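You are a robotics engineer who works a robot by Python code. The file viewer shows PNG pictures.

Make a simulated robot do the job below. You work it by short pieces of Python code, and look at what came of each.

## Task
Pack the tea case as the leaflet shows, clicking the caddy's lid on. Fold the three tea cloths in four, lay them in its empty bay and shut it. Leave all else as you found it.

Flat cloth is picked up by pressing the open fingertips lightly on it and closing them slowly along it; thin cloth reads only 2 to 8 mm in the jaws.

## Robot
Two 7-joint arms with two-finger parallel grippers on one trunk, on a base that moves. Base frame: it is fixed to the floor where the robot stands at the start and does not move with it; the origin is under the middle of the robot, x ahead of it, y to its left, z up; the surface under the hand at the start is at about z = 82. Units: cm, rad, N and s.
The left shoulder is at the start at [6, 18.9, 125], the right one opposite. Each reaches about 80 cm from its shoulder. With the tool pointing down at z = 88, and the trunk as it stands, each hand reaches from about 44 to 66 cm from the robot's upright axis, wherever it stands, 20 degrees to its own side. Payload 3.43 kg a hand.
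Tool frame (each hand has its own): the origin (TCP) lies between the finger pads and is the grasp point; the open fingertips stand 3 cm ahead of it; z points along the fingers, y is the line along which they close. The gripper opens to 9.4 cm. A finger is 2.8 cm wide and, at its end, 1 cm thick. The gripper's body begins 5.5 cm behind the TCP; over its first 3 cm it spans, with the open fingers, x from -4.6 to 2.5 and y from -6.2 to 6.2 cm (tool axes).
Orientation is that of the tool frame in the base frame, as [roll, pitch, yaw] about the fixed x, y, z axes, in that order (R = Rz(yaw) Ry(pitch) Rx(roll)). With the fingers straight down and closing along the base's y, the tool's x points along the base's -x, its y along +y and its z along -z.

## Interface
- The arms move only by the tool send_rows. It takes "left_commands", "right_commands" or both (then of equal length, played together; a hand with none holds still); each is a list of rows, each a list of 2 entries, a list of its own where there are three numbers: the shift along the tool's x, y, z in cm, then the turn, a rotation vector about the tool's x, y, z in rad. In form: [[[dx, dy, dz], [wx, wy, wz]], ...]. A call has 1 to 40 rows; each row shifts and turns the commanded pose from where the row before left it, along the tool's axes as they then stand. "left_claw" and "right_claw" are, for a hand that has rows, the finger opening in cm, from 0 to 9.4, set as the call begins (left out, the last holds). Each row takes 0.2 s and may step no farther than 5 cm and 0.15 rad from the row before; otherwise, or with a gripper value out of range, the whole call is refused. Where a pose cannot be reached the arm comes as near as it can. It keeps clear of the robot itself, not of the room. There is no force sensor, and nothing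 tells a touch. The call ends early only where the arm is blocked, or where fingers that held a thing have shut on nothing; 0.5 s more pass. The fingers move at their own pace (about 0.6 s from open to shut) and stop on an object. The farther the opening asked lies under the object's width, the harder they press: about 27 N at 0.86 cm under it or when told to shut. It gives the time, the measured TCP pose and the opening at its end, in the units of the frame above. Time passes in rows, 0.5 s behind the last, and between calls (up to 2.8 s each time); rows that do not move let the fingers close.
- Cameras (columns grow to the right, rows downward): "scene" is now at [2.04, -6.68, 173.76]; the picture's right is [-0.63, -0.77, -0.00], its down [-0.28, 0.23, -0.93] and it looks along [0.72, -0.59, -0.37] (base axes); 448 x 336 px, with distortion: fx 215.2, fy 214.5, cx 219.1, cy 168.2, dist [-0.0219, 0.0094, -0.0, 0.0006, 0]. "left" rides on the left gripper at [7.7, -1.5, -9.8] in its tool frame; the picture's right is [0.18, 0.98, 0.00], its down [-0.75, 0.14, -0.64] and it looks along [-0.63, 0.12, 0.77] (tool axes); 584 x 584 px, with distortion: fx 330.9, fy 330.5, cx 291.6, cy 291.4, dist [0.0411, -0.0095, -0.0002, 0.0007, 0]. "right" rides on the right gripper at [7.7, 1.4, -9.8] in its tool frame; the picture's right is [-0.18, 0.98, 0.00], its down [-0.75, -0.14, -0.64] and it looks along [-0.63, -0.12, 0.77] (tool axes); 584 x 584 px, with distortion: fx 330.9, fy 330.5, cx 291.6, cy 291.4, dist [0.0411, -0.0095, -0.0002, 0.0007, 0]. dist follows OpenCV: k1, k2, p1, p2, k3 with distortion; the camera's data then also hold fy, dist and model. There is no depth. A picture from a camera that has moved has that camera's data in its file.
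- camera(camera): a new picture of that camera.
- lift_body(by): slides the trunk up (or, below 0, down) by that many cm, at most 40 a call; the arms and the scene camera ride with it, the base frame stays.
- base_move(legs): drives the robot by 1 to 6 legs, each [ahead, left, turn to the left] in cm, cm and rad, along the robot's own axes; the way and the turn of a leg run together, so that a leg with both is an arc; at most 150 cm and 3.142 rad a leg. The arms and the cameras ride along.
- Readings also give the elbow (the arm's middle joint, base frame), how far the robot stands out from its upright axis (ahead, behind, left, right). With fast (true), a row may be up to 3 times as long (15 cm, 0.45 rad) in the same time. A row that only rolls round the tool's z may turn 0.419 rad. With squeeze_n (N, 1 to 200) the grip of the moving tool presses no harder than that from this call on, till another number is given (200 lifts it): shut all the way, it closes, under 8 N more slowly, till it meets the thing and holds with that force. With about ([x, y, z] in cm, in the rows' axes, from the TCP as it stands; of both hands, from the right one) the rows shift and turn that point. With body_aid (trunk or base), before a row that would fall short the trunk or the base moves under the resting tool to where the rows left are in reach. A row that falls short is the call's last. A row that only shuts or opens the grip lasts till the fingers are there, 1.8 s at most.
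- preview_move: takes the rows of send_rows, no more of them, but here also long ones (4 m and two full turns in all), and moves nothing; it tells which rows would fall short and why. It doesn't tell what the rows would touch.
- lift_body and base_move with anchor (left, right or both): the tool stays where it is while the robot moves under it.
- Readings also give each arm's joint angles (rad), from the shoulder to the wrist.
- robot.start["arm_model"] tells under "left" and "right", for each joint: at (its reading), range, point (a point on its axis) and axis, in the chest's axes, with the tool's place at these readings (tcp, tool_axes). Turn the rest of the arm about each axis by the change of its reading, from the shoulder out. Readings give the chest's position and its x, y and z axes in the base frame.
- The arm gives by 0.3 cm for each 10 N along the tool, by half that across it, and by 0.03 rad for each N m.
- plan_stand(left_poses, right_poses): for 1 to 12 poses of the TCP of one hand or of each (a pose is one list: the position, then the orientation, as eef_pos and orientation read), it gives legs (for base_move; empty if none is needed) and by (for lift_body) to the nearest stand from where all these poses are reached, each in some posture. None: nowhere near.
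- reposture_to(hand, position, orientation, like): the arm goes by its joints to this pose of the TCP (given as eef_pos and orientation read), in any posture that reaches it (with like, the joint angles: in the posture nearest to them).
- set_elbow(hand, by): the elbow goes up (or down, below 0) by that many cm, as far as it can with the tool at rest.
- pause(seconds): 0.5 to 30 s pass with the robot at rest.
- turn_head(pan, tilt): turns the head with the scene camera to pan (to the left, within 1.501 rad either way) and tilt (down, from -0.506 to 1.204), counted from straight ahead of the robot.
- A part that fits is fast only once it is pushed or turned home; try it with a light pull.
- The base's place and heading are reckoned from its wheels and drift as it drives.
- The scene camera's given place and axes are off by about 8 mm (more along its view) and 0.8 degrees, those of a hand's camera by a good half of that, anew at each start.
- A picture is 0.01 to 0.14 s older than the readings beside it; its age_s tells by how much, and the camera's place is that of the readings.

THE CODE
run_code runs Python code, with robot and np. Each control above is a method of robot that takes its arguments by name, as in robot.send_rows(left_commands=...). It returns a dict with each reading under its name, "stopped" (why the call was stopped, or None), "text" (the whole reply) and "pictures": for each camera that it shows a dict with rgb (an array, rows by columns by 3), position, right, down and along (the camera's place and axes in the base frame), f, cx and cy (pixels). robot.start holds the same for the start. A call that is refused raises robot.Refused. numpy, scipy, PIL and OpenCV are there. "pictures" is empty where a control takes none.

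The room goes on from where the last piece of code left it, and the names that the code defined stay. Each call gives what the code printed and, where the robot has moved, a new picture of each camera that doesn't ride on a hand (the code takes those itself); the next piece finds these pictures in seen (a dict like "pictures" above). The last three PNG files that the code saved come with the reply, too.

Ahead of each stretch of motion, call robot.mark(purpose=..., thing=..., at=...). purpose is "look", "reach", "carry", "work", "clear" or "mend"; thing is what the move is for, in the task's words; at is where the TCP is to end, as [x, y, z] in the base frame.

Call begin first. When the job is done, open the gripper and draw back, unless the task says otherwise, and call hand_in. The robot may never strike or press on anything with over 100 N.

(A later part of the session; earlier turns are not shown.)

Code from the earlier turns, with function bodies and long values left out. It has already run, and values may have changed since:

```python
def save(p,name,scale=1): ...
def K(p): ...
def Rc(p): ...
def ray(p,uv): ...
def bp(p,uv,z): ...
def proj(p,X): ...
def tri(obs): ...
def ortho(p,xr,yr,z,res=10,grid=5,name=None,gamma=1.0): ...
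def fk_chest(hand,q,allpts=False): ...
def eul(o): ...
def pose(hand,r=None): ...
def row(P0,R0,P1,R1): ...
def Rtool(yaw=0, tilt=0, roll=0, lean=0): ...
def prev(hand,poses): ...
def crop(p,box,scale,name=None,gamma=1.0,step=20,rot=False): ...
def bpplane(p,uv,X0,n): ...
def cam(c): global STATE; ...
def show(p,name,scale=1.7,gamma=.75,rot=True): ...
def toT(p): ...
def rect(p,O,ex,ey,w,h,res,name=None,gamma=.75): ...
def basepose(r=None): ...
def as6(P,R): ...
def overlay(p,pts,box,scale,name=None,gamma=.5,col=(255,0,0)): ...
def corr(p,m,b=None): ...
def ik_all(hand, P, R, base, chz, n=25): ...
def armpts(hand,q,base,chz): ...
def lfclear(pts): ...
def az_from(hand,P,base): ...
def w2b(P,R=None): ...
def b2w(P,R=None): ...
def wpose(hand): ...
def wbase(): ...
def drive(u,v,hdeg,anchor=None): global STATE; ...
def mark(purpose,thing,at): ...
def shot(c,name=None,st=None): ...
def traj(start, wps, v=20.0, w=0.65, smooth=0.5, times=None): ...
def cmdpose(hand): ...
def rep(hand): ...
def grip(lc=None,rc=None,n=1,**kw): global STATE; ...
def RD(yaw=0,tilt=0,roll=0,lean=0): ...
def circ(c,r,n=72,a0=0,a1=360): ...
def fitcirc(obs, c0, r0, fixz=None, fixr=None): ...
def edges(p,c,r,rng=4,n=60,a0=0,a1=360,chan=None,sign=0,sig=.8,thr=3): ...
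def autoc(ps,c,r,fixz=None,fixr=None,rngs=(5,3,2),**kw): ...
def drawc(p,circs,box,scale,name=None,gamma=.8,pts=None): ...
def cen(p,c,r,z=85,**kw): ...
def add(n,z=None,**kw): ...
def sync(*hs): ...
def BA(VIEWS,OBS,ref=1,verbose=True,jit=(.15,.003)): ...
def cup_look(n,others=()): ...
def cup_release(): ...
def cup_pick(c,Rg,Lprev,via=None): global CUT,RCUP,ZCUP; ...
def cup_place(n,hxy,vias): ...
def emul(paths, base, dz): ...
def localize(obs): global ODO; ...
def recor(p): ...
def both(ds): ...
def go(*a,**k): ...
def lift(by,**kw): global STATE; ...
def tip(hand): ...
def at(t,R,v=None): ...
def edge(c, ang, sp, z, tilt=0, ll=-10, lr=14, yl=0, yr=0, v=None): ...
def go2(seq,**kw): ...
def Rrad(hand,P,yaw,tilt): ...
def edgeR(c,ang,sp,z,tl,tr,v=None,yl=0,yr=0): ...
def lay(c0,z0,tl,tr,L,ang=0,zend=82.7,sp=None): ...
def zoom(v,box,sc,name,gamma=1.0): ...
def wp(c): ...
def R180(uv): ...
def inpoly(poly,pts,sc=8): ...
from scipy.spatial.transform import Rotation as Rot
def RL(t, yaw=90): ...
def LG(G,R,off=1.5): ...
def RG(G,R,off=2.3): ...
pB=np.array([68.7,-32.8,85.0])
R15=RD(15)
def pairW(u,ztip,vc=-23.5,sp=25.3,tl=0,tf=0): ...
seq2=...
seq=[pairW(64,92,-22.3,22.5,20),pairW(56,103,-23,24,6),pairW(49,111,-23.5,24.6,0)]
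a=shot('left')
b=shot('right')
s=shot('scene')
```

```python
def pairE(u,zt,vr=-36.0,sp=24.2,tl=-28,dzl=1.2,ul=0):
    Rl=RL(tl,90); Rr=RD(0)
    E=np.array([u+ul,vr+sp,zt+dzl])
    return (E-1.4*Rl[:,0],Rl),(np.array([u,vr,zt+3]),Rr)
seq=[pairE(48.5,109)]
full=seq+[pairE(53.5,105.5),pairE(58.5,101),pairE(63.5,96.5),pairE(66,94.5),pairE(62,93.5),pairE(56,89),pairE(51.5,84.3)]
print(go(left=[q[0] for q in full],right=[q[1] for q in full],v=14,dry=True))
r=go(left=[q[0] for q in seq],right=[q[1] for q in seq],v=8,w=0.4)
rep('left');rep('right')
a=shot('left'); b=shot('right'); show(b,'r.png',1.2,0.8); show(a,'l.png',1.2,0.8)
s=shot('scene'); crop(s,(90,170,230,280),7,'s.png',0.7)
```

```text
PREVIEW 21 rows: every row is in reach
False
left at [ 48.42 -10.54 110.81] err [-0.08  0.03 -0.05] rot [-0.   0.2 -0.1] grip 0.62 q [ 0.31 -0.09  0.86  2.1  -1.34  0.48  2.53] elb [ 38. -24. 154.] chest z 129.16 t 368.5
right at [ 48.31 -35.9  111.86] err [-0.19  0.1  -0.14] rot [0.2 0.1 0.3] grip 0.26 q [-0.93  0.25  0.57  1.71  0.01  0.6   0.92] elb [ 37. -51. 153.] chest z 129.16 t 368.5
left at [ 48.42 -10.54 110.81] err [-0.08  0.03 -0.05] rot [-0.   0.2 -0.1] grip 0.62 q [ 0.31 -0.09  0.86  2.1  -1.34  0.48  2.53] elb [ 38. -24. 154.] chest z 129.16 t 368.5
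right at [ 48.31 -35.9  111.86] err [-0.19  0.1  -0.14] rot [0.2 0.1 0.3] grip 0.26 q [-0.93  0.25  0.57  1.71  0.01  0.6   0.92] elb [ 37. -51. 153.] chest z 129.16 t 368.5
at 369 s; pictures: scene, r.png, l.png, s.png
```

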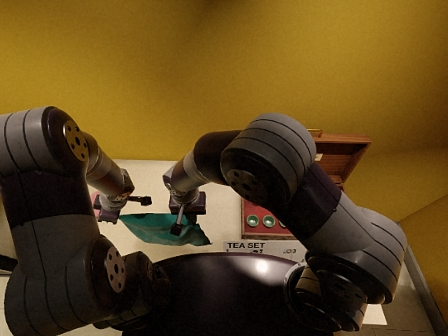

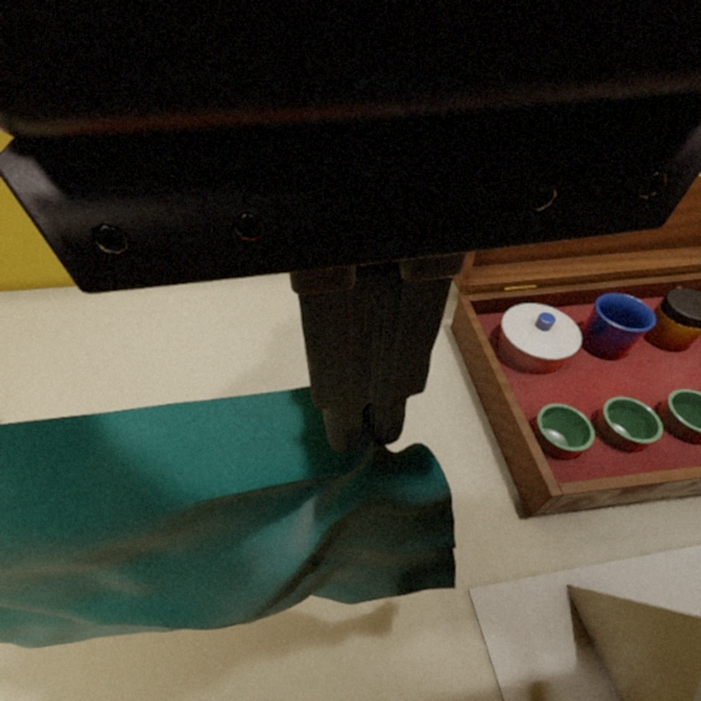

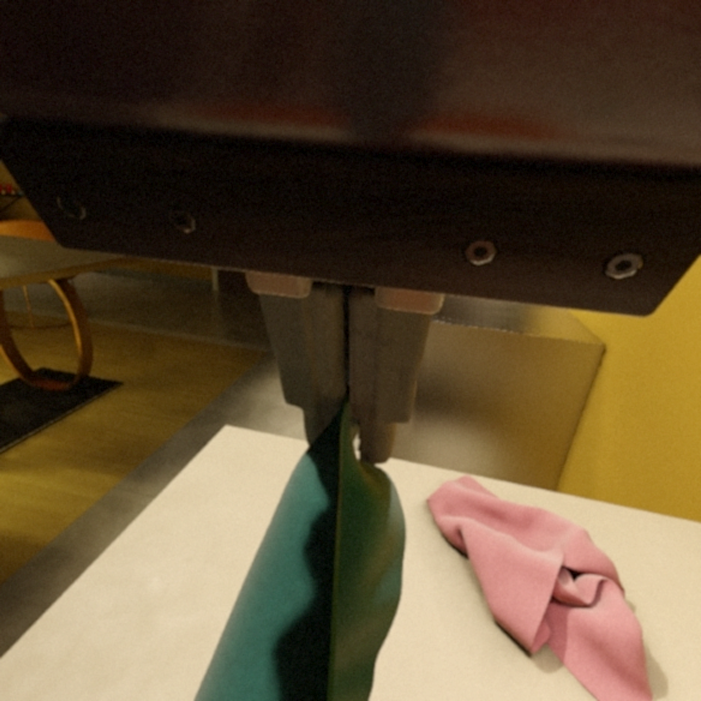

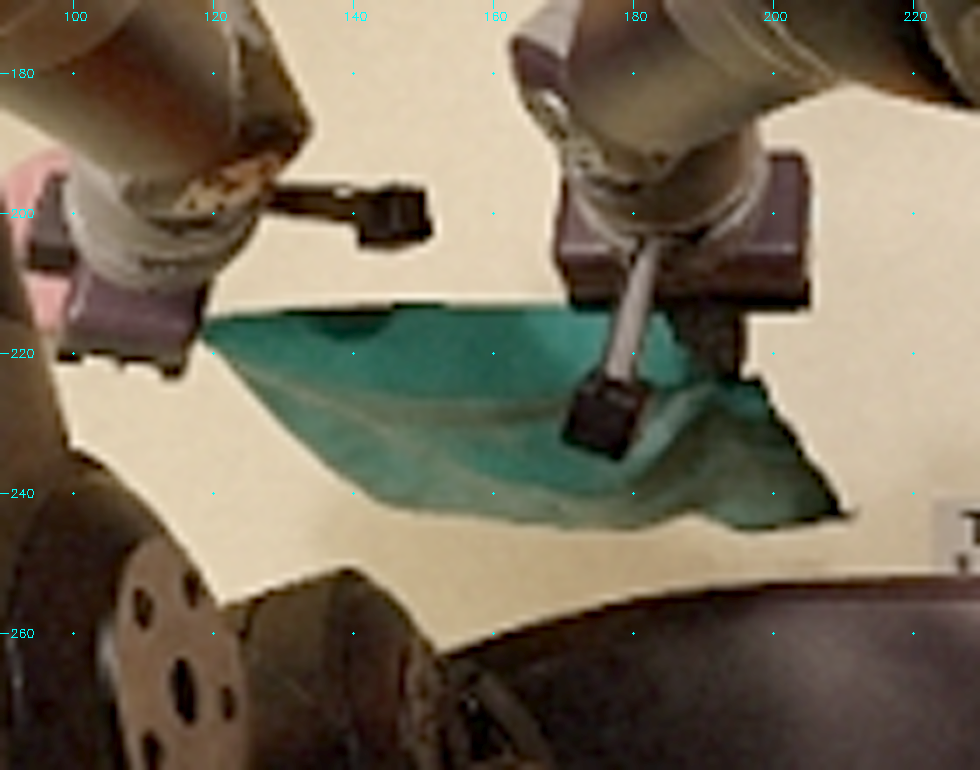

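```python
for uv in ((385,472),(403,520),(400,590),(375,655),(368,700),(310,450),(265,555),(197,700)):
    uv=np.array(uv)/1.2
    print(np.round(uv),[np.round(bpplane(a,R180(uv),np.array([0,v,0]),np.array([0,1,0])),1).tolist() for v in (-8,-10,-12,-14)])
for uv in ((143,241),(132,232),(211,243),(170,245),(197,245)):
    print(uv,[np.round(bp(s,uv,z),1).tolist() for z in (84,86,88,95)])
print(tri([(s,(211,243)),(b,R180((455/1.2,587/1.2)))]))
zoom(a,(200,330,400,584),4,'l.png',0.55)
```

```text
[321. 393.] [[49.8, -8.0, 105.5], [49.8, -10.0, 107.1], [49.8, -12.0, 108.7], [49.8, -14.0, 110.2]]
[336. 433.] [[50.8, -8.0, 103.2], [50.7, -10.0, 105.2], [50.5, -12.0, 107.1], [50.3, -14.0, 109.0]]
[333. 492.] [[51.2, -8.0, 99.2], [51.0, -10.0, 101.7], [50.8, -12.0, 104.2], [50.5, -14.0, 106.8]]
[312. 546.] [[50.6, -8.0, 94.5], [50.5, -10.0, 97.7], [50.3, -12.0, 100.9], [50.2, -14.0, 104.2]]
[307. 583.] [[50.6, -8.0, 90.9], [50.5, -10.0, 94.6], [50.3, -12.0, 98.4], [50.2, -14.0, 102.2]]
[258. 375.] [[46.6, -8.0, 105.9], [47.1, -10.0, 107.4], [47.6, -12.0, 109.0], [48.0, -14.0, 110.5]]
[221. 462.] [[44.8, -8.0, 99.6], [45.5, -10.0, 102.0], [46.2, -12.0, 104.5], [47.0, -14.0, 107.0]]
[164. 583.] [[40.8, -8.0, 87.0], [42.1, -10.0, 91.3], [43.4, -12.0, 95.7], [44.8, -14.0, 100.0]]
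(143, 241) [[48.1, -12.9, 84.0], [47.6, -13.7, 86.0], [47.0, -14.4, 88.0], [44.9, -16.9, 95.0]]
(132, 232) [[51.9, -7.5, 84.0], [51.2, -8.3, 86.0], [50.6, -9.2, 88.0], [48.2, -12.2, 95.0]]
(211, 243) [[47.4, -40.9, 84.0], [46.8, -41.0, 86.0], [46.2, -41.1, 88.0], [44.3, -41.5, 95.0]]
(170, 245) [[46.6, -24.3, 84.0], [46.0, -24.8, 86.0], [45.5, -25.2, 88.0], [43.5, -26.9, 95.0]]
(197, 245) [[46.6, -35.3, 84.0], [46.0, -35.5, 86.0], [45.5, -35.7, 88.0], [43.6, -36.5, 95.0]]
(array([ 44.57974506, -41.35207787,  93.44805106]), [0.36260384714739247, 1.878163512989858])
at 369 s; pictures: l.png
```

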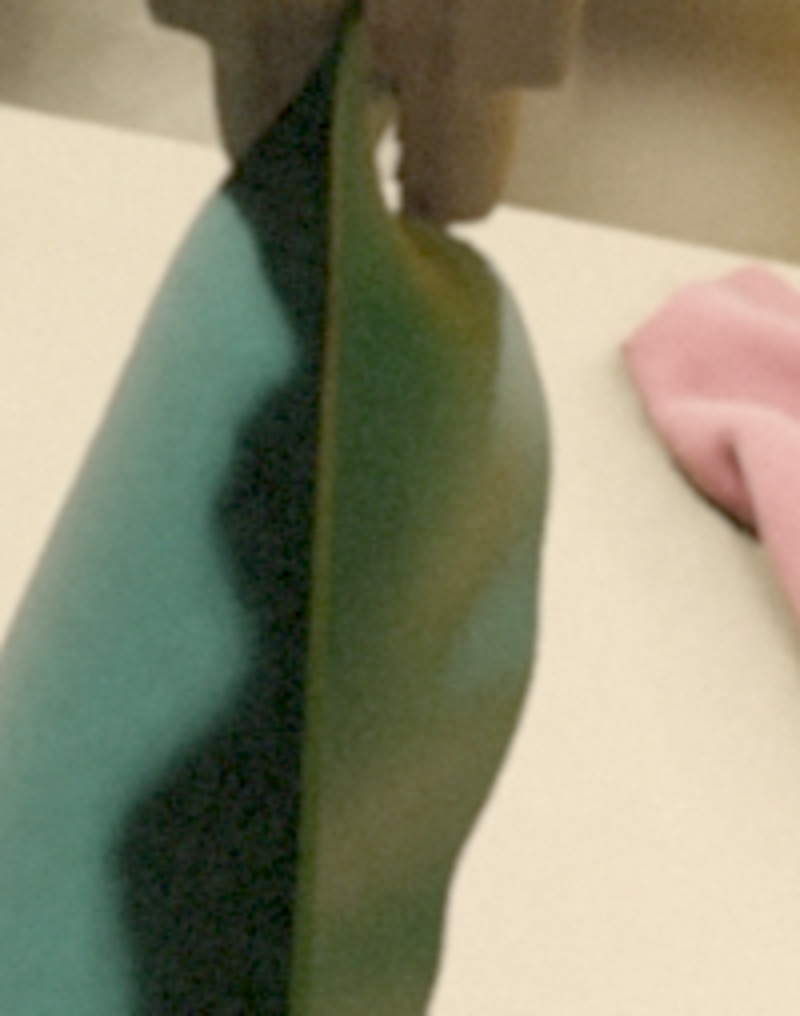

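```python
def runE(seq,**k): return go(left=[q[0] for q in seq],right=[q[1] for q in seq],**k)
for u0 in (70,68,66):
    full=[pairE(u0-8,111),pairE(u0,109),pairE(u0-6,104.5),pairE(u0-12,100),pairE(u0-17,96),pairE(u0-20,94),pairE(u0-16,93.5),pairE(u0-10,89),pairE(u0-5,84.3)]
    print(u0); runE(full,v=16,dry=True)
```

```text
70
PREVIEW 23 rows: every row is in reach
68
PREVIEW 22 rows: every row is in reach
66
PREVIEW 22 rows: every row is in reach
at 369 s; pictures: scene
```

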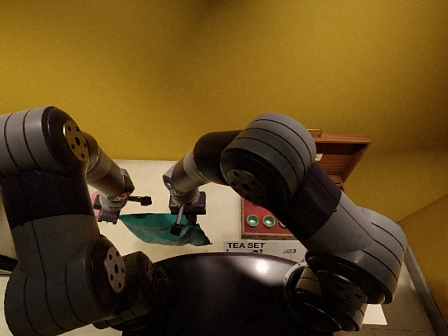

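```python
u0=70
seq1=[pairE(u0-9,111.5,vr=-35.5),pairE(u0,110,vr=-35)]
seq2=[pairE(u0-1.5,107,vr=-35.3),pairE(u0-7,104,vr=-36.8),pairE(u0-12.5,100,vr=-37.6),pairE(u0-17,96,vr=-37.8),pairE(u0-20,94,vr=-37.8)]
runE(seq1+seq2,v=10,dry=True)
mark('mend','teal tea cloth: lay half of it flat',seq2[-1][1][0])
r=runE(seq1,v=12)
r=runE(seq2,v=9)
rep('left');rep('right')
a=shot('left'); b=shot('right'); show(b,'r.png',1.2,0.8); show(a,'l.png',1.2,0.8)
s=shot('scene'); ortho(s,(40,76),(-50,0),82.5,res=18,grid=4,name='s.png',gamma=0.8)
```

```text
PREVIEW 27 rows: every row is in reach
PREVIEW 12 rows: right hand would fall short: row 11 (row 11: joint 6 at its end (1 is at the shoulder); short by 0.6 cm and 0.0 rad; the last pose is in reach with the trunk moved by 5.0 cm; with body_aid the robot looks for a place from which the rows are in reach)
Traceback (most recent call last):
  File "code140", line 6, in <module>
    r=runE(seq1,v=12)
  File "code139", line 1, in runE
    def runE(seq,**k): return go(left=[q[0] for q in seq],right=[q[1] for q in seq],**k)
                              ~~^^^^^^^^^^^^^^^^^^^^^^^^^^^^^^^^^^^^^^^^^^^^^^^^^^^^^^^^
  File "code81", line 5, in go
    if not ok and not k.get('dry'): raise Exception('move not completed')
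                                    ^^^^^^^^^^^^^^^^^^^^^^^^^^^^^^^^^^^^^
Exception: move not completed
at 369 s; pictures: scene
```

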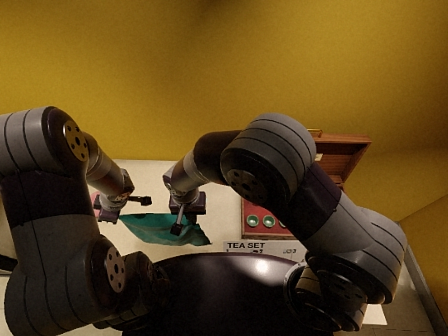

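```python
u0=68.5
seq1=[pairE(u0-8,111,vr=-36),pairE(u0,109.5,vr=-35.8)]
seq2=[pairE(u0-1.5,107,vr=-36),pairE(u0-7,104,vr=-37.2),pairE(u0-12.5,100,vr=-37.8),pairE(u0-17,96,vr=-38),pairE(u0-19.5,94,vr=-38)]
mark('mend','teal tea cloth: lay half of it flat',seq2[-1][1][0])
r=runE(seq1,v=12)
r=runE(seq2,v=9)
rep('left');rep('right')
a=shot('left'); b=shot('right'); show(b,'r.png',1.2,0.8); show(a,'l.png',1.2,0.8)
s=shot('scene'); ortho(s,(40,76),(-50,0),82.5,res=18,grid=4,name='s.png',gamma=0.8)
```

```text
left at [ 68.41 -10.34 111.25] err [-0.09  0.02 -0.11] rot [ 0.  -0.1 -0.1] grip 0.62 q [ 0.17  0.53  0.43  1.53 -0.78  0.71  2.02] elb [ 49. -23. 149.] chest z 129.12 t 371.8
right at [ 68.3  -35.74 112.41] err [-0.2   0.06 -0.09] rot [-0.  -0.1 -0.1] grip 0.26 q [-0.61  0.75  0.31  1.11 -0.    0.96  0.62] elb [ 48. -50. 145.] chest z 129.12 t 371.8
left at [ 48.88 -12.52  95.79] err [-0.12  0.05 -0.07] rot [-0.1 -0.1 -0. ] grip 0.62 q [ 0.23  0.12  1.48  1.48 -1.7   0.48  3.03] elb [ 44. -23. 141.] chest z 129.02 t 376.2
right at [ 48.87 -37.93  96.89] err [-0.13  0.07 -0.11] rot [ 0.1 -0.  -0.1] grip 0.26 q [-0.88  0.65  0.62  1.66  0.    0.21  0.89] elb [ 43. -45. 143.] chest z 129.02 t 376.2
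left at [ 48.88 -12.52  95.79] err [-0.12  0.05 -0.07] rot [-0.1 -0.1 -0. ] grip 0.62 q [ 0.23  0.12  1.48  1.48 -1.7   0.48  3.03] elb [ 44. -23. 141.] chest z 129.02 t 376.2
right at [ 48.87 -37.93  96.89] err [-0.13  0.07 -0.11] rot [ 0.1 -0.  -0.1] grip 0.26 q [-0.88  0.65  0.62  1.66  0.    0.21  0.89] elb [ 43. -45. 143.] chest z 129.02 t 376.2
at 376 s; pictures: scene, r.png, l.png, s.png
```

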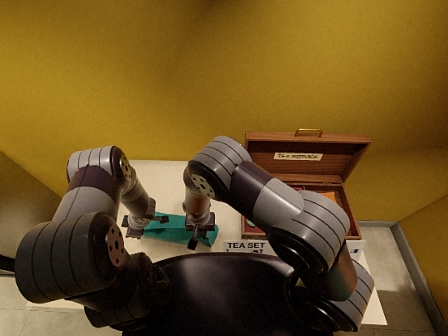

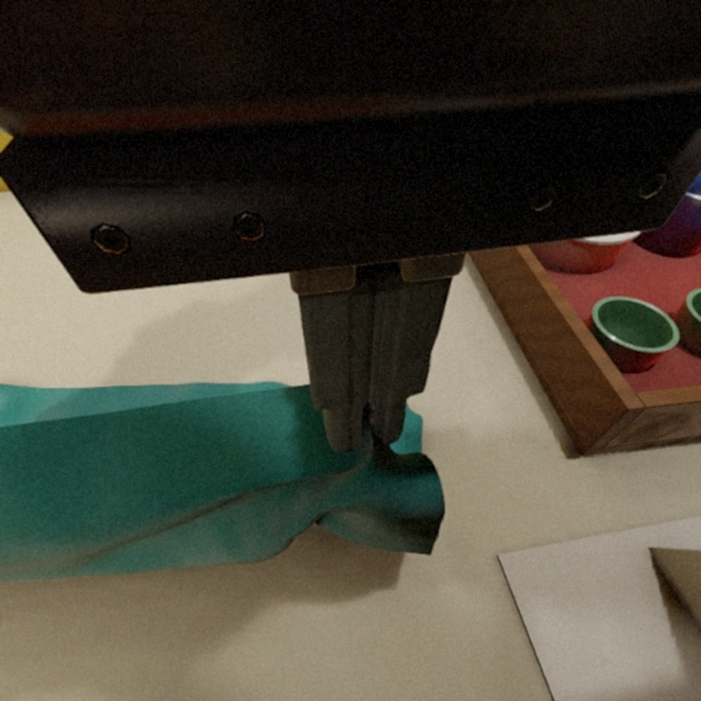

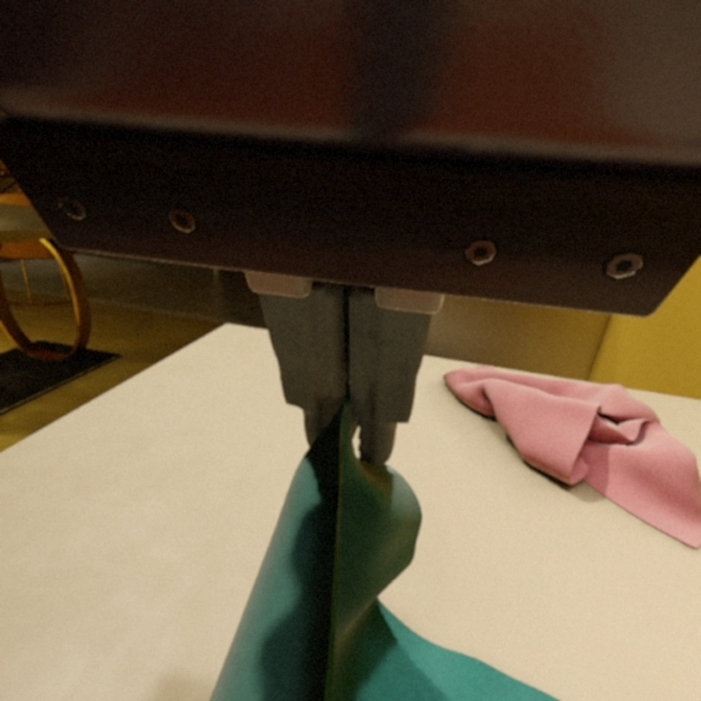

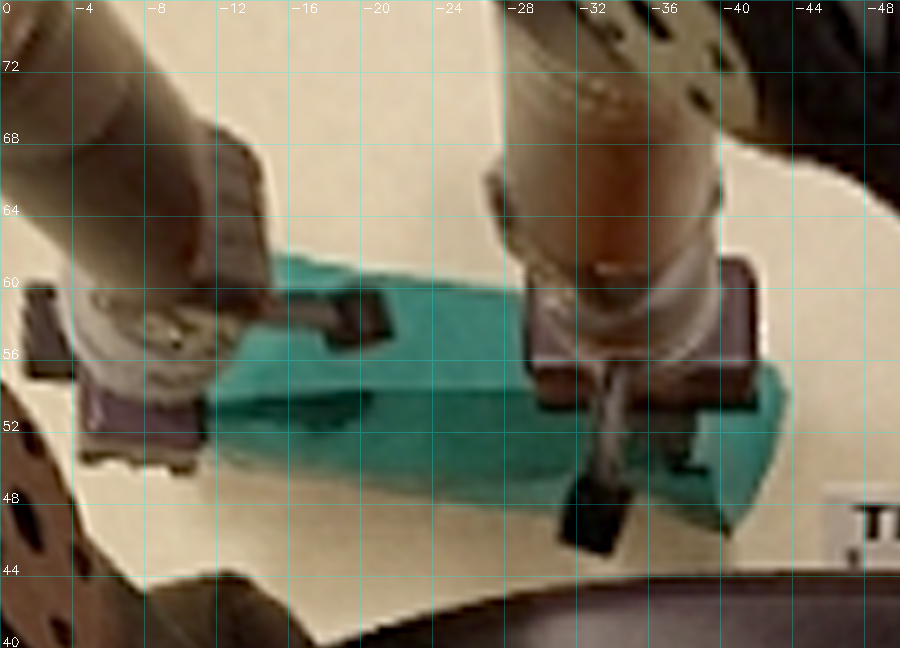

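```python
ortho(b,(42,68),(-50,-16),82.4,res=28,grid=2,name='o.png',gamma=0.8)
ortho(a,(42,72),(-20,6),82.4,res=28,grid=2,name='o2.png',gamma=0.8)
zoom(b,(200,290,400,480),5,'r.png',0.7)
```

```text
at 376 s; pictures: o.png, o2.png, r.png
```

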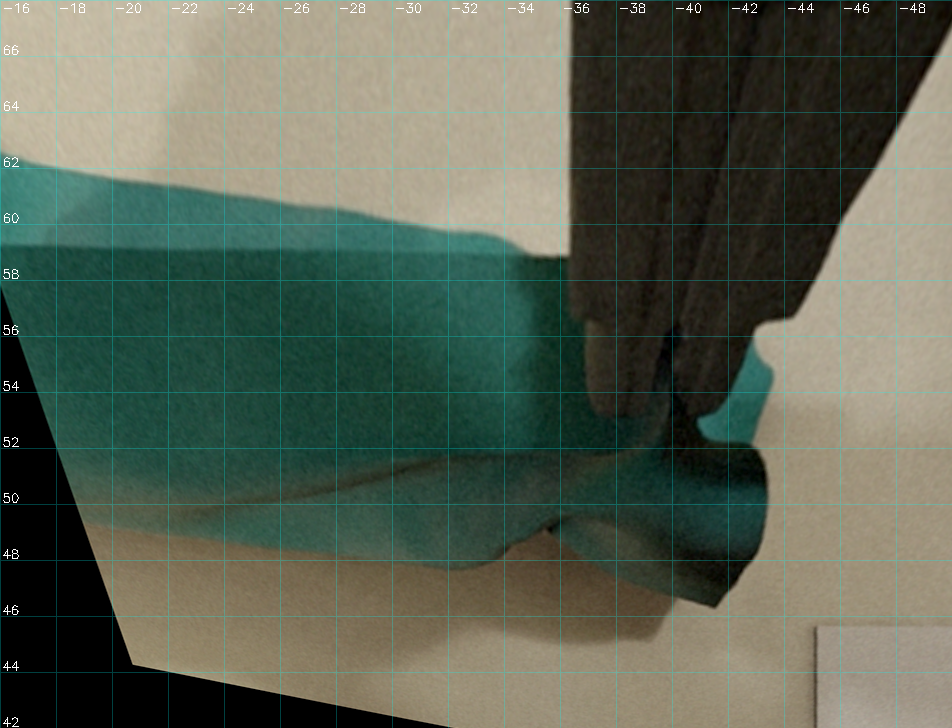

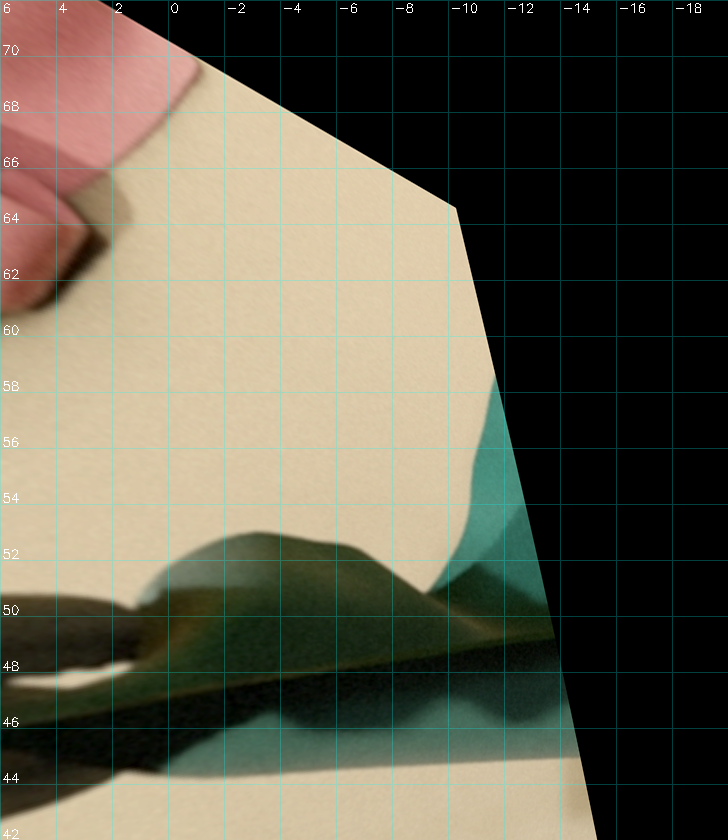

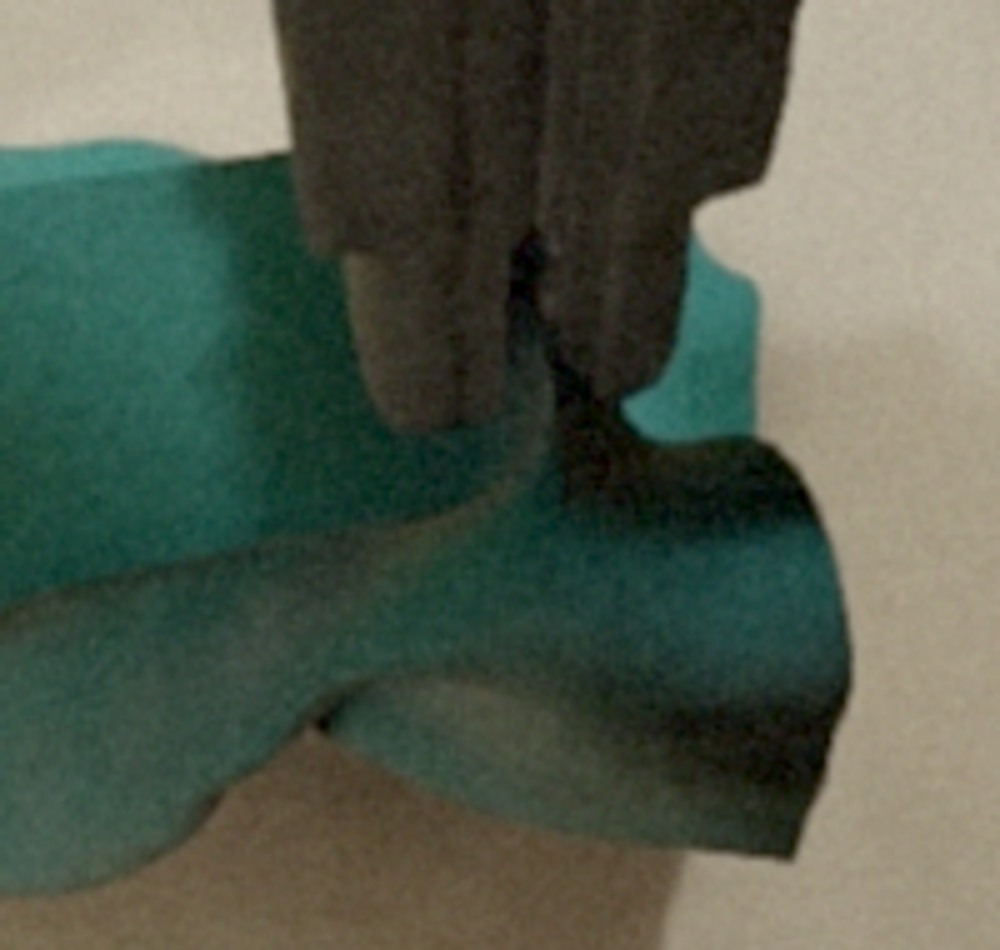

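```python
def LE(E,tl,yaw):
    R_=RL(tl,yaw); return (np.array(E,float)-1.4*R_[:,0],R_)
def RT(T_,yaw): return (np.array(T_,float)+[0,0,3],RD(yaw))
Lp=[LE((54,-14.8,93.2),-22,88),LE((58,-15.8,89.2),-17,84),LE((60.0,-16.3,85.9),-14,82)]
Rp=[RT((52,-38.9,91.6),-3),RT((55,-39.8,87.3),-7),RT((56.7,-40.2,83.3),-9)]
print(go(left=Lp,right=Rp,v=8,dry=True))
mark('work','teal tea cloth: fold the long edge over (first fold)',Rp[-1][0])
r=go(left=Lp,right=Rp,v=8)
rep('left');rep('right')
a=shot('left'); b=shot('right'); show(b,'r.png',1.2,0.8); show(a,'l.png',1.2,0.8)
s=shot('scene'); ortho(s,(40,76),(-50,0),82.5,res=18,grid=4,name='s.png',gamma=0.8)
```

```text
Traceback (most recent call last):
  File "code81", line 4, in go
    ok=_go(*a,**k)
  File "code19", line 62, in go
    times=np.max([traj(cmdpose(h),W[h],v,w,smooth)[1] for h in W],axis=0)
                       ~~~~~~~^^^
  File "code19", line 51, in cmdpose
    def cmdpose(hand): return b2w(*CMD[hand]) if hand in CMD else wpose(hand)
                              ~~~^^^^^^^^^^^^
  File "code19", line 10, in b2w
    Pw=Rz@(RT.T@np.array(P,float)-CEN)+CEN+np.array([ODO[0],ODO[1],0])
           ^^^^
AttributeError: 'function' object has no attribute 'T'
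at 376 s; pictures: none, as the robot has not moved
```

```python
RTip=RT
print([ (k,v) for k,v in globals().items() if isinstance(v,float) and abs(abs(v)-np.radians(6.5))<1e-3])
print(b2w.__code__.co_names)
RT=Rot.from_euler('z',-6.5,degrees=True).as_matrix()
print(wpose('right')[0],wpose('left')[0],wbase())
import types
used=set()
for k,v in list(globals().items()):
    if isinstance(v,types.FunctionType): used|=set(v.__code__.co_names)
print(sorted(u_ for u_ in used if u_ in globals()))
```

```text
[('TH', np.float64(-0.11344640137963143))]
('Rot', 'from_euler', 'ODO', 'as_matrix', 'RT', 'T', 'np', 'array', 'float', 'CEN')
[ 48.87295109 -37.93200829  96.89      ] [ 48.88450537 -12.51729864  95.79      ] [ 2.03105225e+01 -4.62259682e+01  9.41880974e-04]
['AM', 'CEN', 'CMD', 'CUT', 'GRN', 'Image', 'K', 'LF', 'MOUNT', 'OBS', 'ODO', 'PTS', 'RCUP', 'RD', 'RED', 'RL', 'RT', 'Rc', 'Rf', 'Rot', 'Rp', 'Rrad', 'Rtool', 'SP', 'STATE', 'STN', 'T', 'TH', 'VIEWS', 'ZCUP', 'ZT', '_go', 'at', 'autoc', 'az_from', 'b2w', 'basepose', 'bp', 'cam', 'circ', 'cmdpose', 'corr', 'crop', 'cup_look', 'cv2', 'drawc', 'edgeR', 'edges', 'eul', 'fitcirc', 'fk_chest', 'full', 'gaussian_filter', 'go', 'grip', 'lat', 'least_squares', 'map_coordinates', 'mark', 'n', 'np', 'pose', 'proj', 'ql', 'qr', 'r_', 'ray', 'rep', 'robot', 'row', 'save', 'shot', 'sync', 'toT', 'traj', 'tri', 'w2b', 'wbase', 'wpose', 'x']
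at 376 s; pictures: none, as the robot has not moved
```

```python
def RTip(T_,yaw): return (np.array(T_,float)+[0,0,3],RD(yaw))
Lp=[LE((54,-14.8,93.2),-22,88),LE((58,-15.8,89.2),-17,84),LE((60.0,-16.3,85.9),-14,82)]
Rq=[RTip((52,-38.9,91.6),-3),RTip((55,-39.8,87.3),-7),RTip((56.7,-40.2,83.3),-9)]
mark('work','teal tea cloth: fold the long edge over (first fold)',Rq[-1][0])
r=go(left=Lp,right=Rq,v=8)
rep('left');rep('right')
a=shot('left'); b=shot('right'); show(b,'r.png',1.2,0.8); show(a,'l.png',1.2,0.8)
s=shot('scene'); ortho(s,(40,76),(-50,0),82.5,res=18,grid=4,name='s.png',gamma=0.8)
```

```text
left at [ 60.18 -14.99  86.24] err [-0.   -0.04  0.  ] rot [0.1 0.1 0.2] grip 0.62 q [ 0.22  0.84  0.96  1.21 -1.38  0.24  2.58] elb [ 52. -22. 133.] chest z 129.02 t 379.3
right at [ 56.54 -40.16  86.21] err [-0.16  0.04 -0.09] rot [-0.1  0.   0.2] grip 0.26 q [-0.7   1.06  0.56  1.3  -0.01  0.22  0.86] elb [ 49. -46. 133.] chest z 129.02 t 379.3
left at [ 60.18 -14.99  86.24] err [-0.   -0.04  0.  ] rot [0.1 0.1 0.2] grip 0.62 q [ 0.22  0.84  0.96  1.21 -1.38  0.24  2.58] elb [ 52. -22. 133.] chest z 129.02 t 379.3
right at [ 56.54 -40.16  86.21] err [-0.16  0.04 -0.09] rot [-0.1  0.   0.2] grip 0.26 q [-0.7   1.06  0.56  1.3  -0.01  0.22  0.86] elb [ 49. -46. 133.] chest z 129.02 t 379.3
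at 379 s; pictures: scene, r.png, l.png, s.png
```

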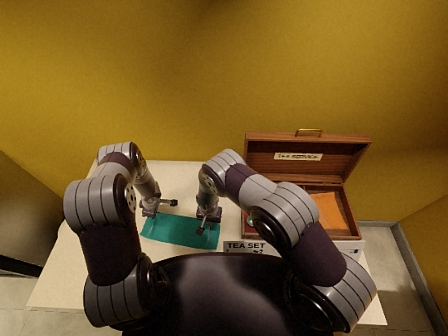

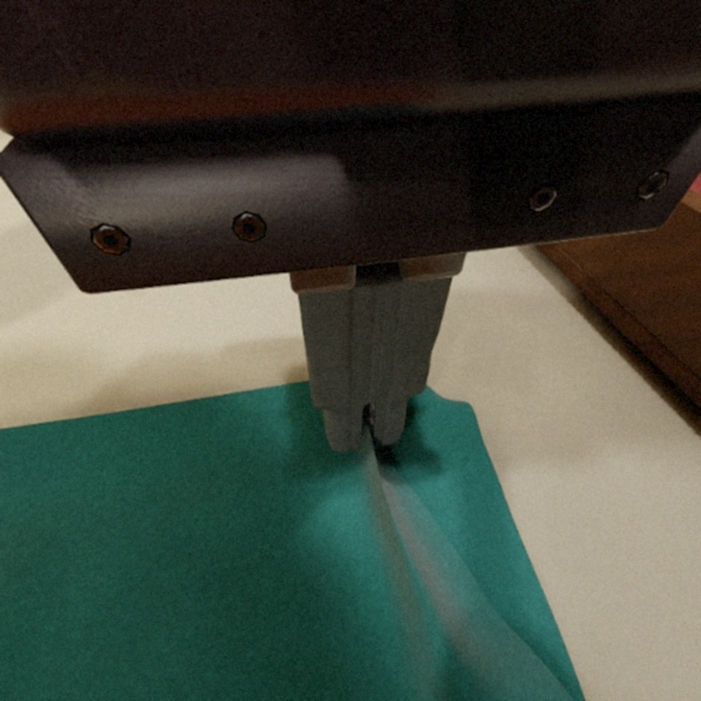

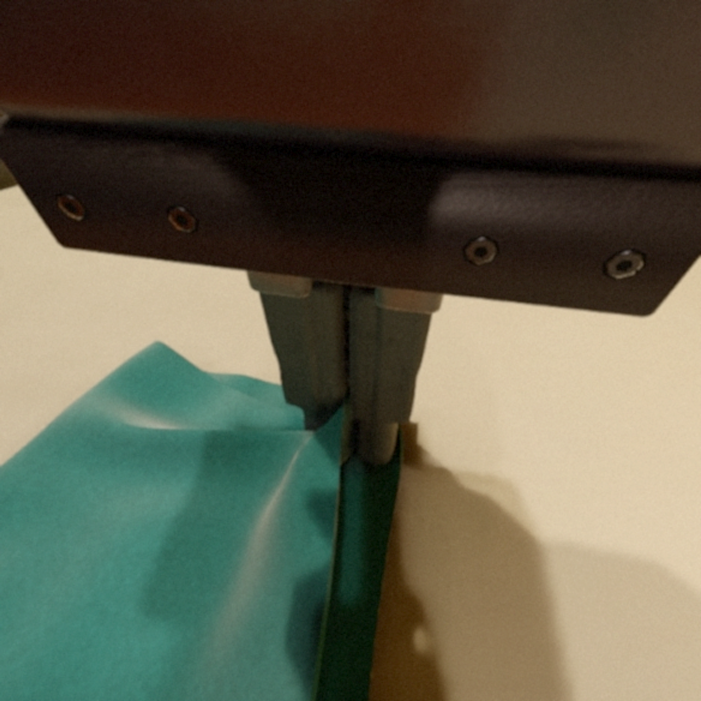

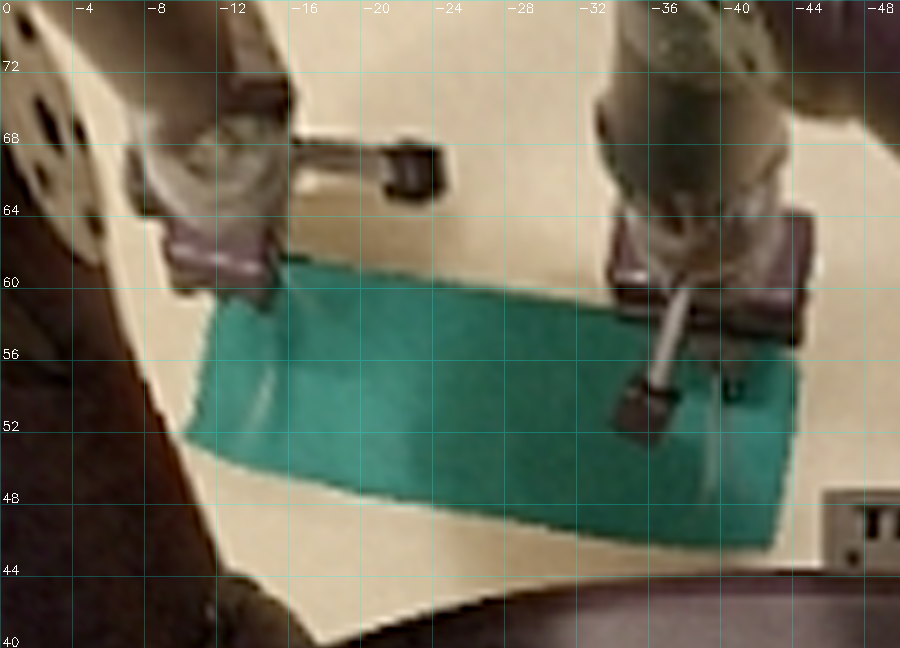

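```python
Pl,Rl_=cmdpose('left'); Pr,Rr_=cmdpose('right')
Pl=Pl.copy(); Pr=Pr.copy()
fw=np.array([0.987,-0.158,0]); rt=np.array([-0.158,-0.987,0])
mark('clear','teal tea cloth: let go of the corners',Pr+rt*1.5+[0,0,5])
r=go(left=[(Pl+fw*1.0+[0,0,0.1],Rl_),(Pl+fw*3.6-rt*0.5+[0,0,0.1],Rl_)],right=[(Pr+rt*0.6+[0,0,-0.5],Rr_),(Pr+rt*1.6+fw*0.3+[0,0,-0.5],Rr_)],lc=2.2,rc=3.2,v=4,pre=1)
Lp=[(Pl+fw*4.5+[0,0,5],Rl_),(np.array([60,-6,100]),RL(0,50)),(np.array([54,2,104]),RD(10))]
Rq=[(Pr+rt*1.6+[0,0,4],Rr_),(np.array([55,-35,95]),Rr_),(np.array([54,-28,98]),Rr_)]
mark('reach','teal tea cloth: centre of the strip',Rq[-1][0])
r=go(left=Lp,right=Rq,v=14)
rep('left');rep('right')
a=shot('left'); b=shot('right'); show(b,'r.png',1.2,0.8)
s=shot('scene'); ortho(s,(40,70),(-50,-4),82.5,res=20,grid=2,name='s.png',gamma=0.8)
ortho(b,(40,70),(-50,-4),82.5,res=20,grid=2,name='o.png',gamma=0.8)
```

```text
left at [ 63.78 -15.09  86.29] err [-0.04 -0.06 -0.05] rot [0.1 0.2 0.2] grip 2.22 q [ 0.19  1.    0.68  1.28 -1.18  0.25  2.39] elb [ 55. -22. 132.] chest z 129.02 t 381.5
right at [ 56.67 -41.75  85.75] err [-0.07  0.08 -0.05] rot [-0.2  0.1  0.2] grip 3.17 q [-0.66  1.06  0.58  1.32 -0.01  0.18  0.83] elb [ 50. -47. 132.] chest z 129.02 t 381.5
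left at [ 53.95   2.03 103.94] err [-0.05  0.03 -0.06] rot [-0.2  0.   0.1] grip 2.22 q [ 0.82  0.89 -0.13  1.96  0.    0.41 -0.65] elb [ 44.  -8. 148.] chest z 129.03 t 384.9
right at [ 53.94 -27.93  97.86] err [-0.06  0.07 -0.14] rot [-0.2  0.3  0.2] grip 3.17 q [-0.94  0.9   0.41  1.28  0.    0.56  1.09] elb [ 44. -42. 140.] chest z 129.03 t 384.9
left at [ 53.95   2.03 103.94] err [-0.05  0.03 -0.06] rot [-0.2  0.   0.1] grip 2.22 q [ 0.82  0.89 -0.13  1.96  0.    0.41 -0.65] elb [ 44.  -8. 148.] chest z 129.03 t 384.9
right at [ 53.94 -27.93  97.86] err [-0.06  0.07 -0.14] rot [-0.2  0.3  0.2] grip 3.17 q [-0.94  0.9   0.41  1.28  0.    0.56  1.09] elb [ 44. -42. 140.] chest z 129.03 t 384.9
at 385 s; pictures: scene, r.png, s.png, o.png
```

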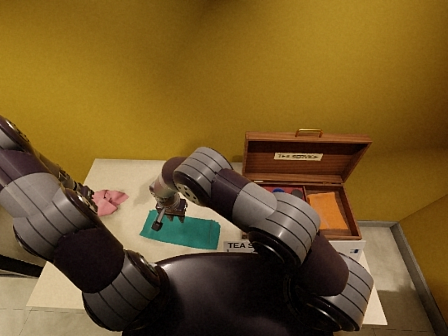

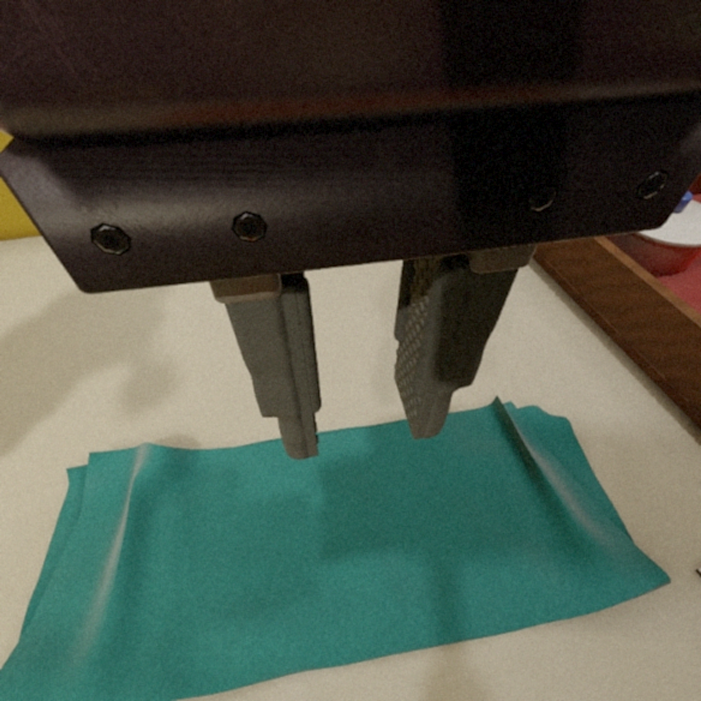

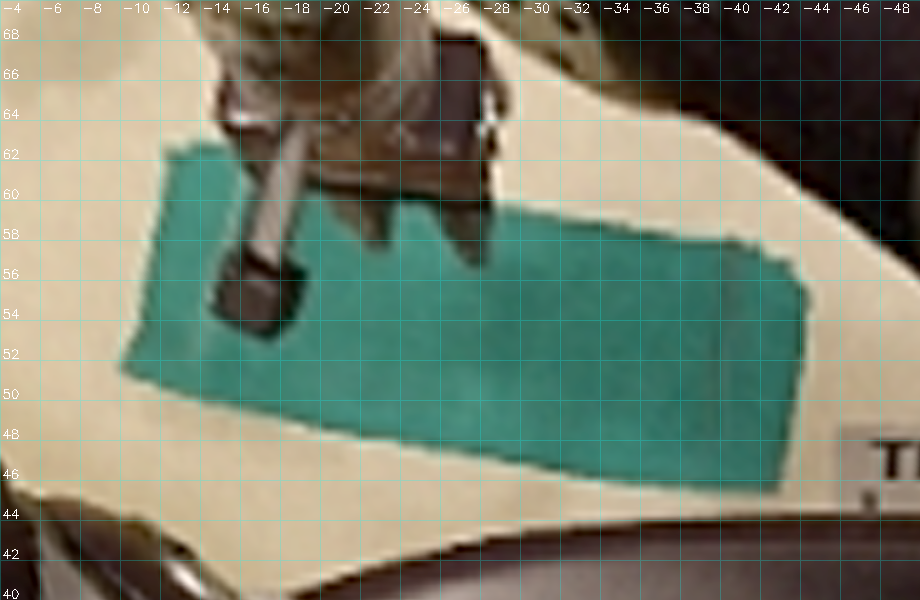

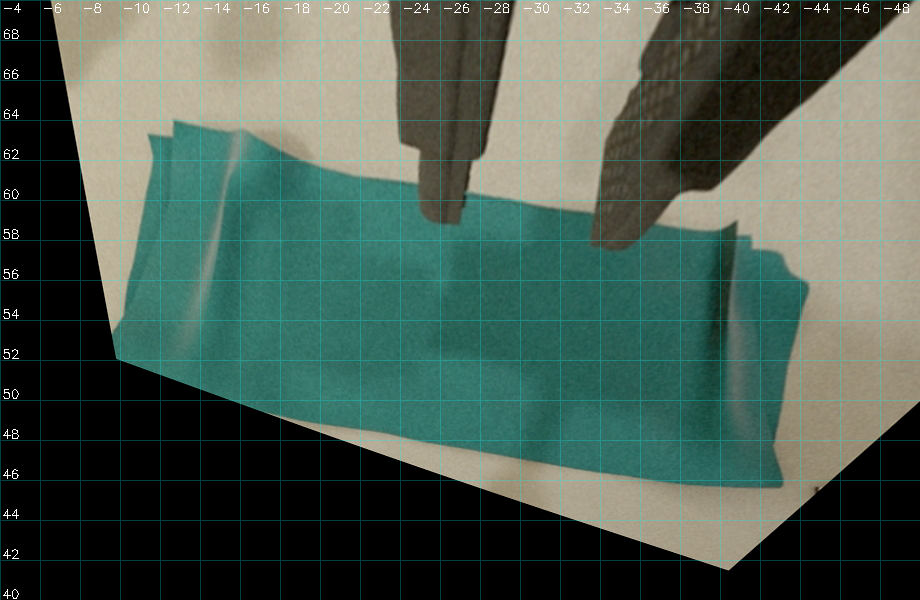

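```python
Rg=RD(-9.7)
pc=np.array([53.3,-27.2,85.0])
mark('reach','teal tea cloth: pinch the strip centre',pc)
go(right=[(pc+[0,0,2.5],Rg,14),(pc,Rg,4)],rc=6.0)
rep('right')
mark('work','teal tea cloth: second fold',[53.3,-27.2,104.5])
grip(rc=0,squeeze_n=7.5)
b=shot('right'); show(b,'r.png',1.3,0.8)
ortho(b,(42,66),(-46,-8),82.5,res=22,grid=2,name='o.png',gamma=0.8)
```

```text
right at [ 53.2  -27.15  85.32] err [-0.1   0.05  0.32] rot [ 0.2 -0.  -0.2] grip 5.94 q [-0.96  1.29  0.38  1.    0.    0.47  1.13] elb [ 44. -40. 128.] chest z 129.06 t 387.1
right at [ 53.2  -27.15  85.32] err [-0.1   0.05  0.32] rot [ 0.2 -0.  -0.2] grip 5.94 q [-0.96  1.29  0.38  1.    0.    0.47  1.13] elb [ 44. -40. 128.] chest z 129.06 t 387.1
right at [ 53.23 -26.98  85.34] err [-0.07  0.22  0.34] rot [-0.  -0.4 -0.2] grip 1.28 q [-0.96  1.29  0.38  0.99 -0.01  0.47  1.15] elb [ 44. -40. 128.] chest z 129.03 t 391.1
at 391 s; pictures: scene, r.png, o.png
```

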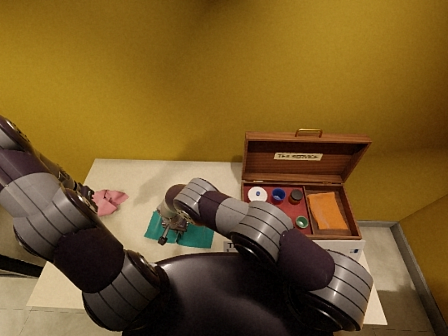

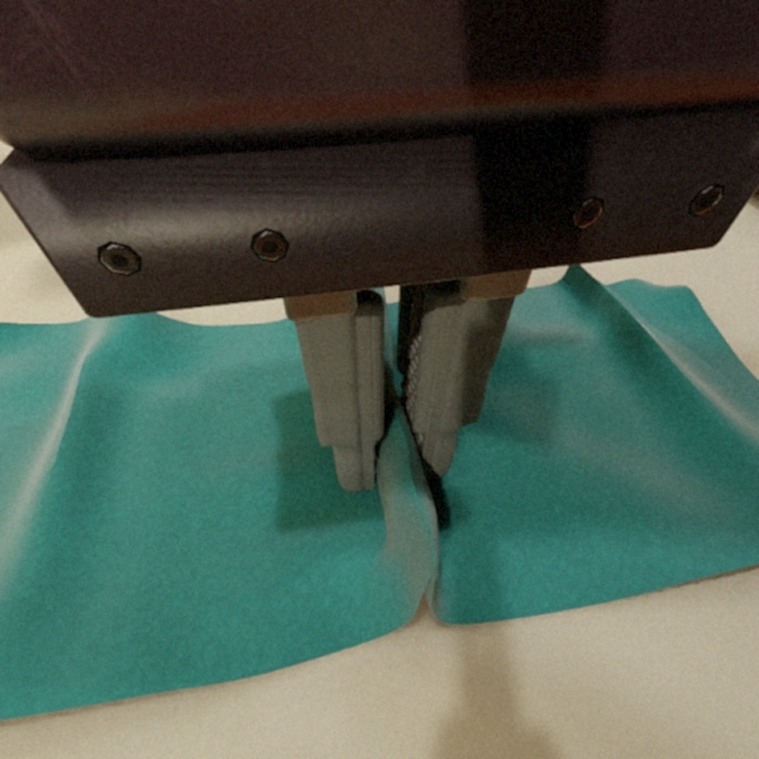

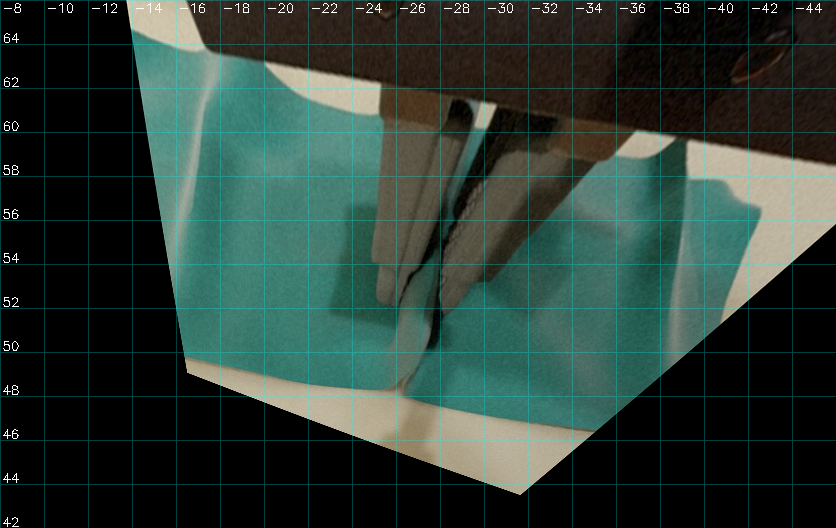

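```python
r=go(right=[(pc+[0,0,0.3],Rg,2)],rc=0,squeeze_n=200,hold=3)
rep('right')
b=shot('right'); zoom(b,(230,200,400,500),4,'r.png',0.7)
```

```text
right at [ 53.25 -27.04  85.35] err [-0.05  0.16  0.05] rot [ 0.1 -0.  -0.2] grip 0.51 q [-0.96  1.29  0.38  1.    0.    0.47  1.13] elb [ 44. -40. 128.] chest z 129.03 t 392.6
right at [ 53.25 -27.04  85.35] err [-0.05  0.16  0.05] rot [ 0.1 -0.  -0.2] grip 0.51 q [-0.96  1.29  0.38  1.    0.    0.47  1.13] elb [ 44. -40. 128.] chest z 129.03 t 392.6
at 393 s; pictures: scene, r.png
```

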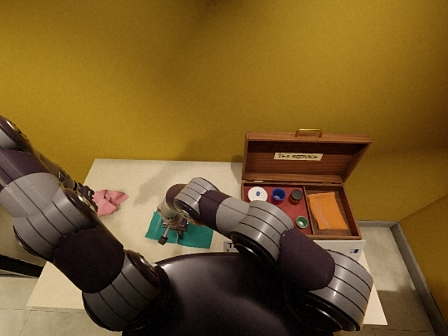

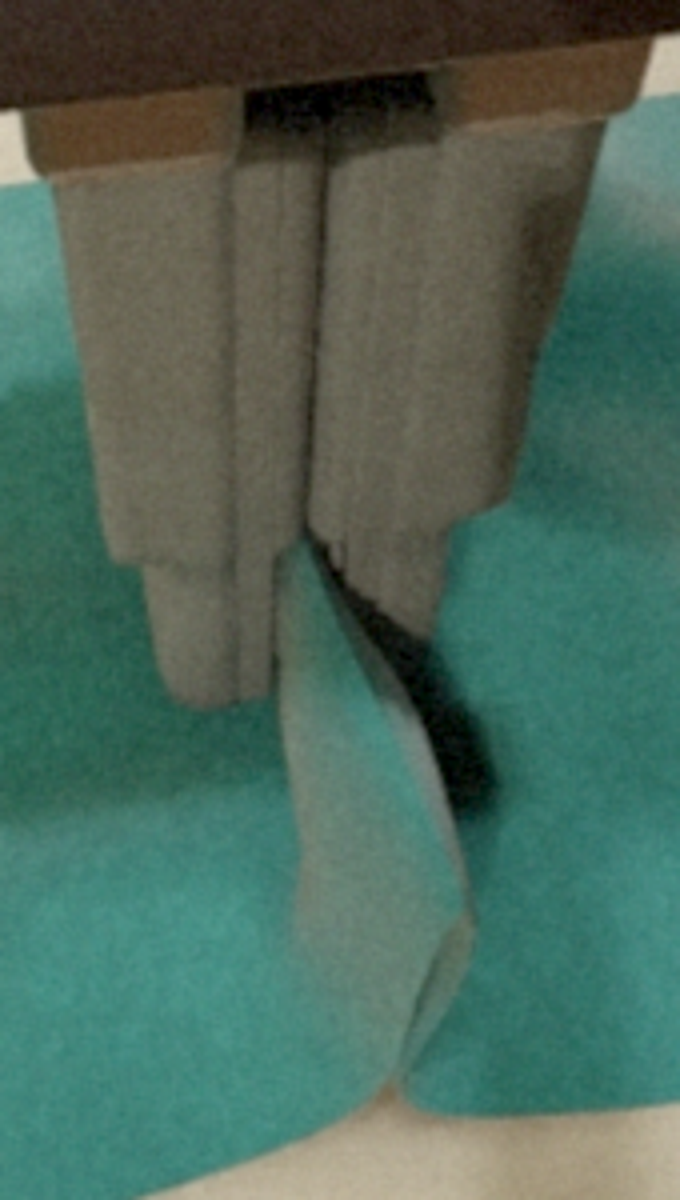

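```python
mark('work','teal tea cloth: second fold',[53.3,-27.2,104.5])
r=go(right=[(pc+[0,0,6.5],Rg,7)],rc=0)
rep('right')
b=shot('right'); show(b,'r.png',1.3,0.8)
a=shot('left'); show(a,'l.png',1.0,0.8)
s=shot('scene'); crop(s,(140,190,230,255),10,'s.png',0.7)
```

```text
right at [ 53.2  -27.12  91.43] err [-0.1   0.08 -0.07] rot [-0.1  0.1 -0.2] grip 0.46 q [-0.96  1.09  0.41  1.15  0.    0.5   1.13] elb [ 44. -40. 134.] chest z 129.04 t 394.5
right at [ 53.2  -27.12  91.43] err [-0.1   0.08 -0.07] rot [-0.1  0.1 -0.2] grip 0.46 q [-0.96  1.09  0.41  1.15  0.    0.5   1.13] elb [ 44. -40. 134.] chest z 129.04 t 394.5
at 395 s; pictures: scene, r.png, l.png, s.png
```

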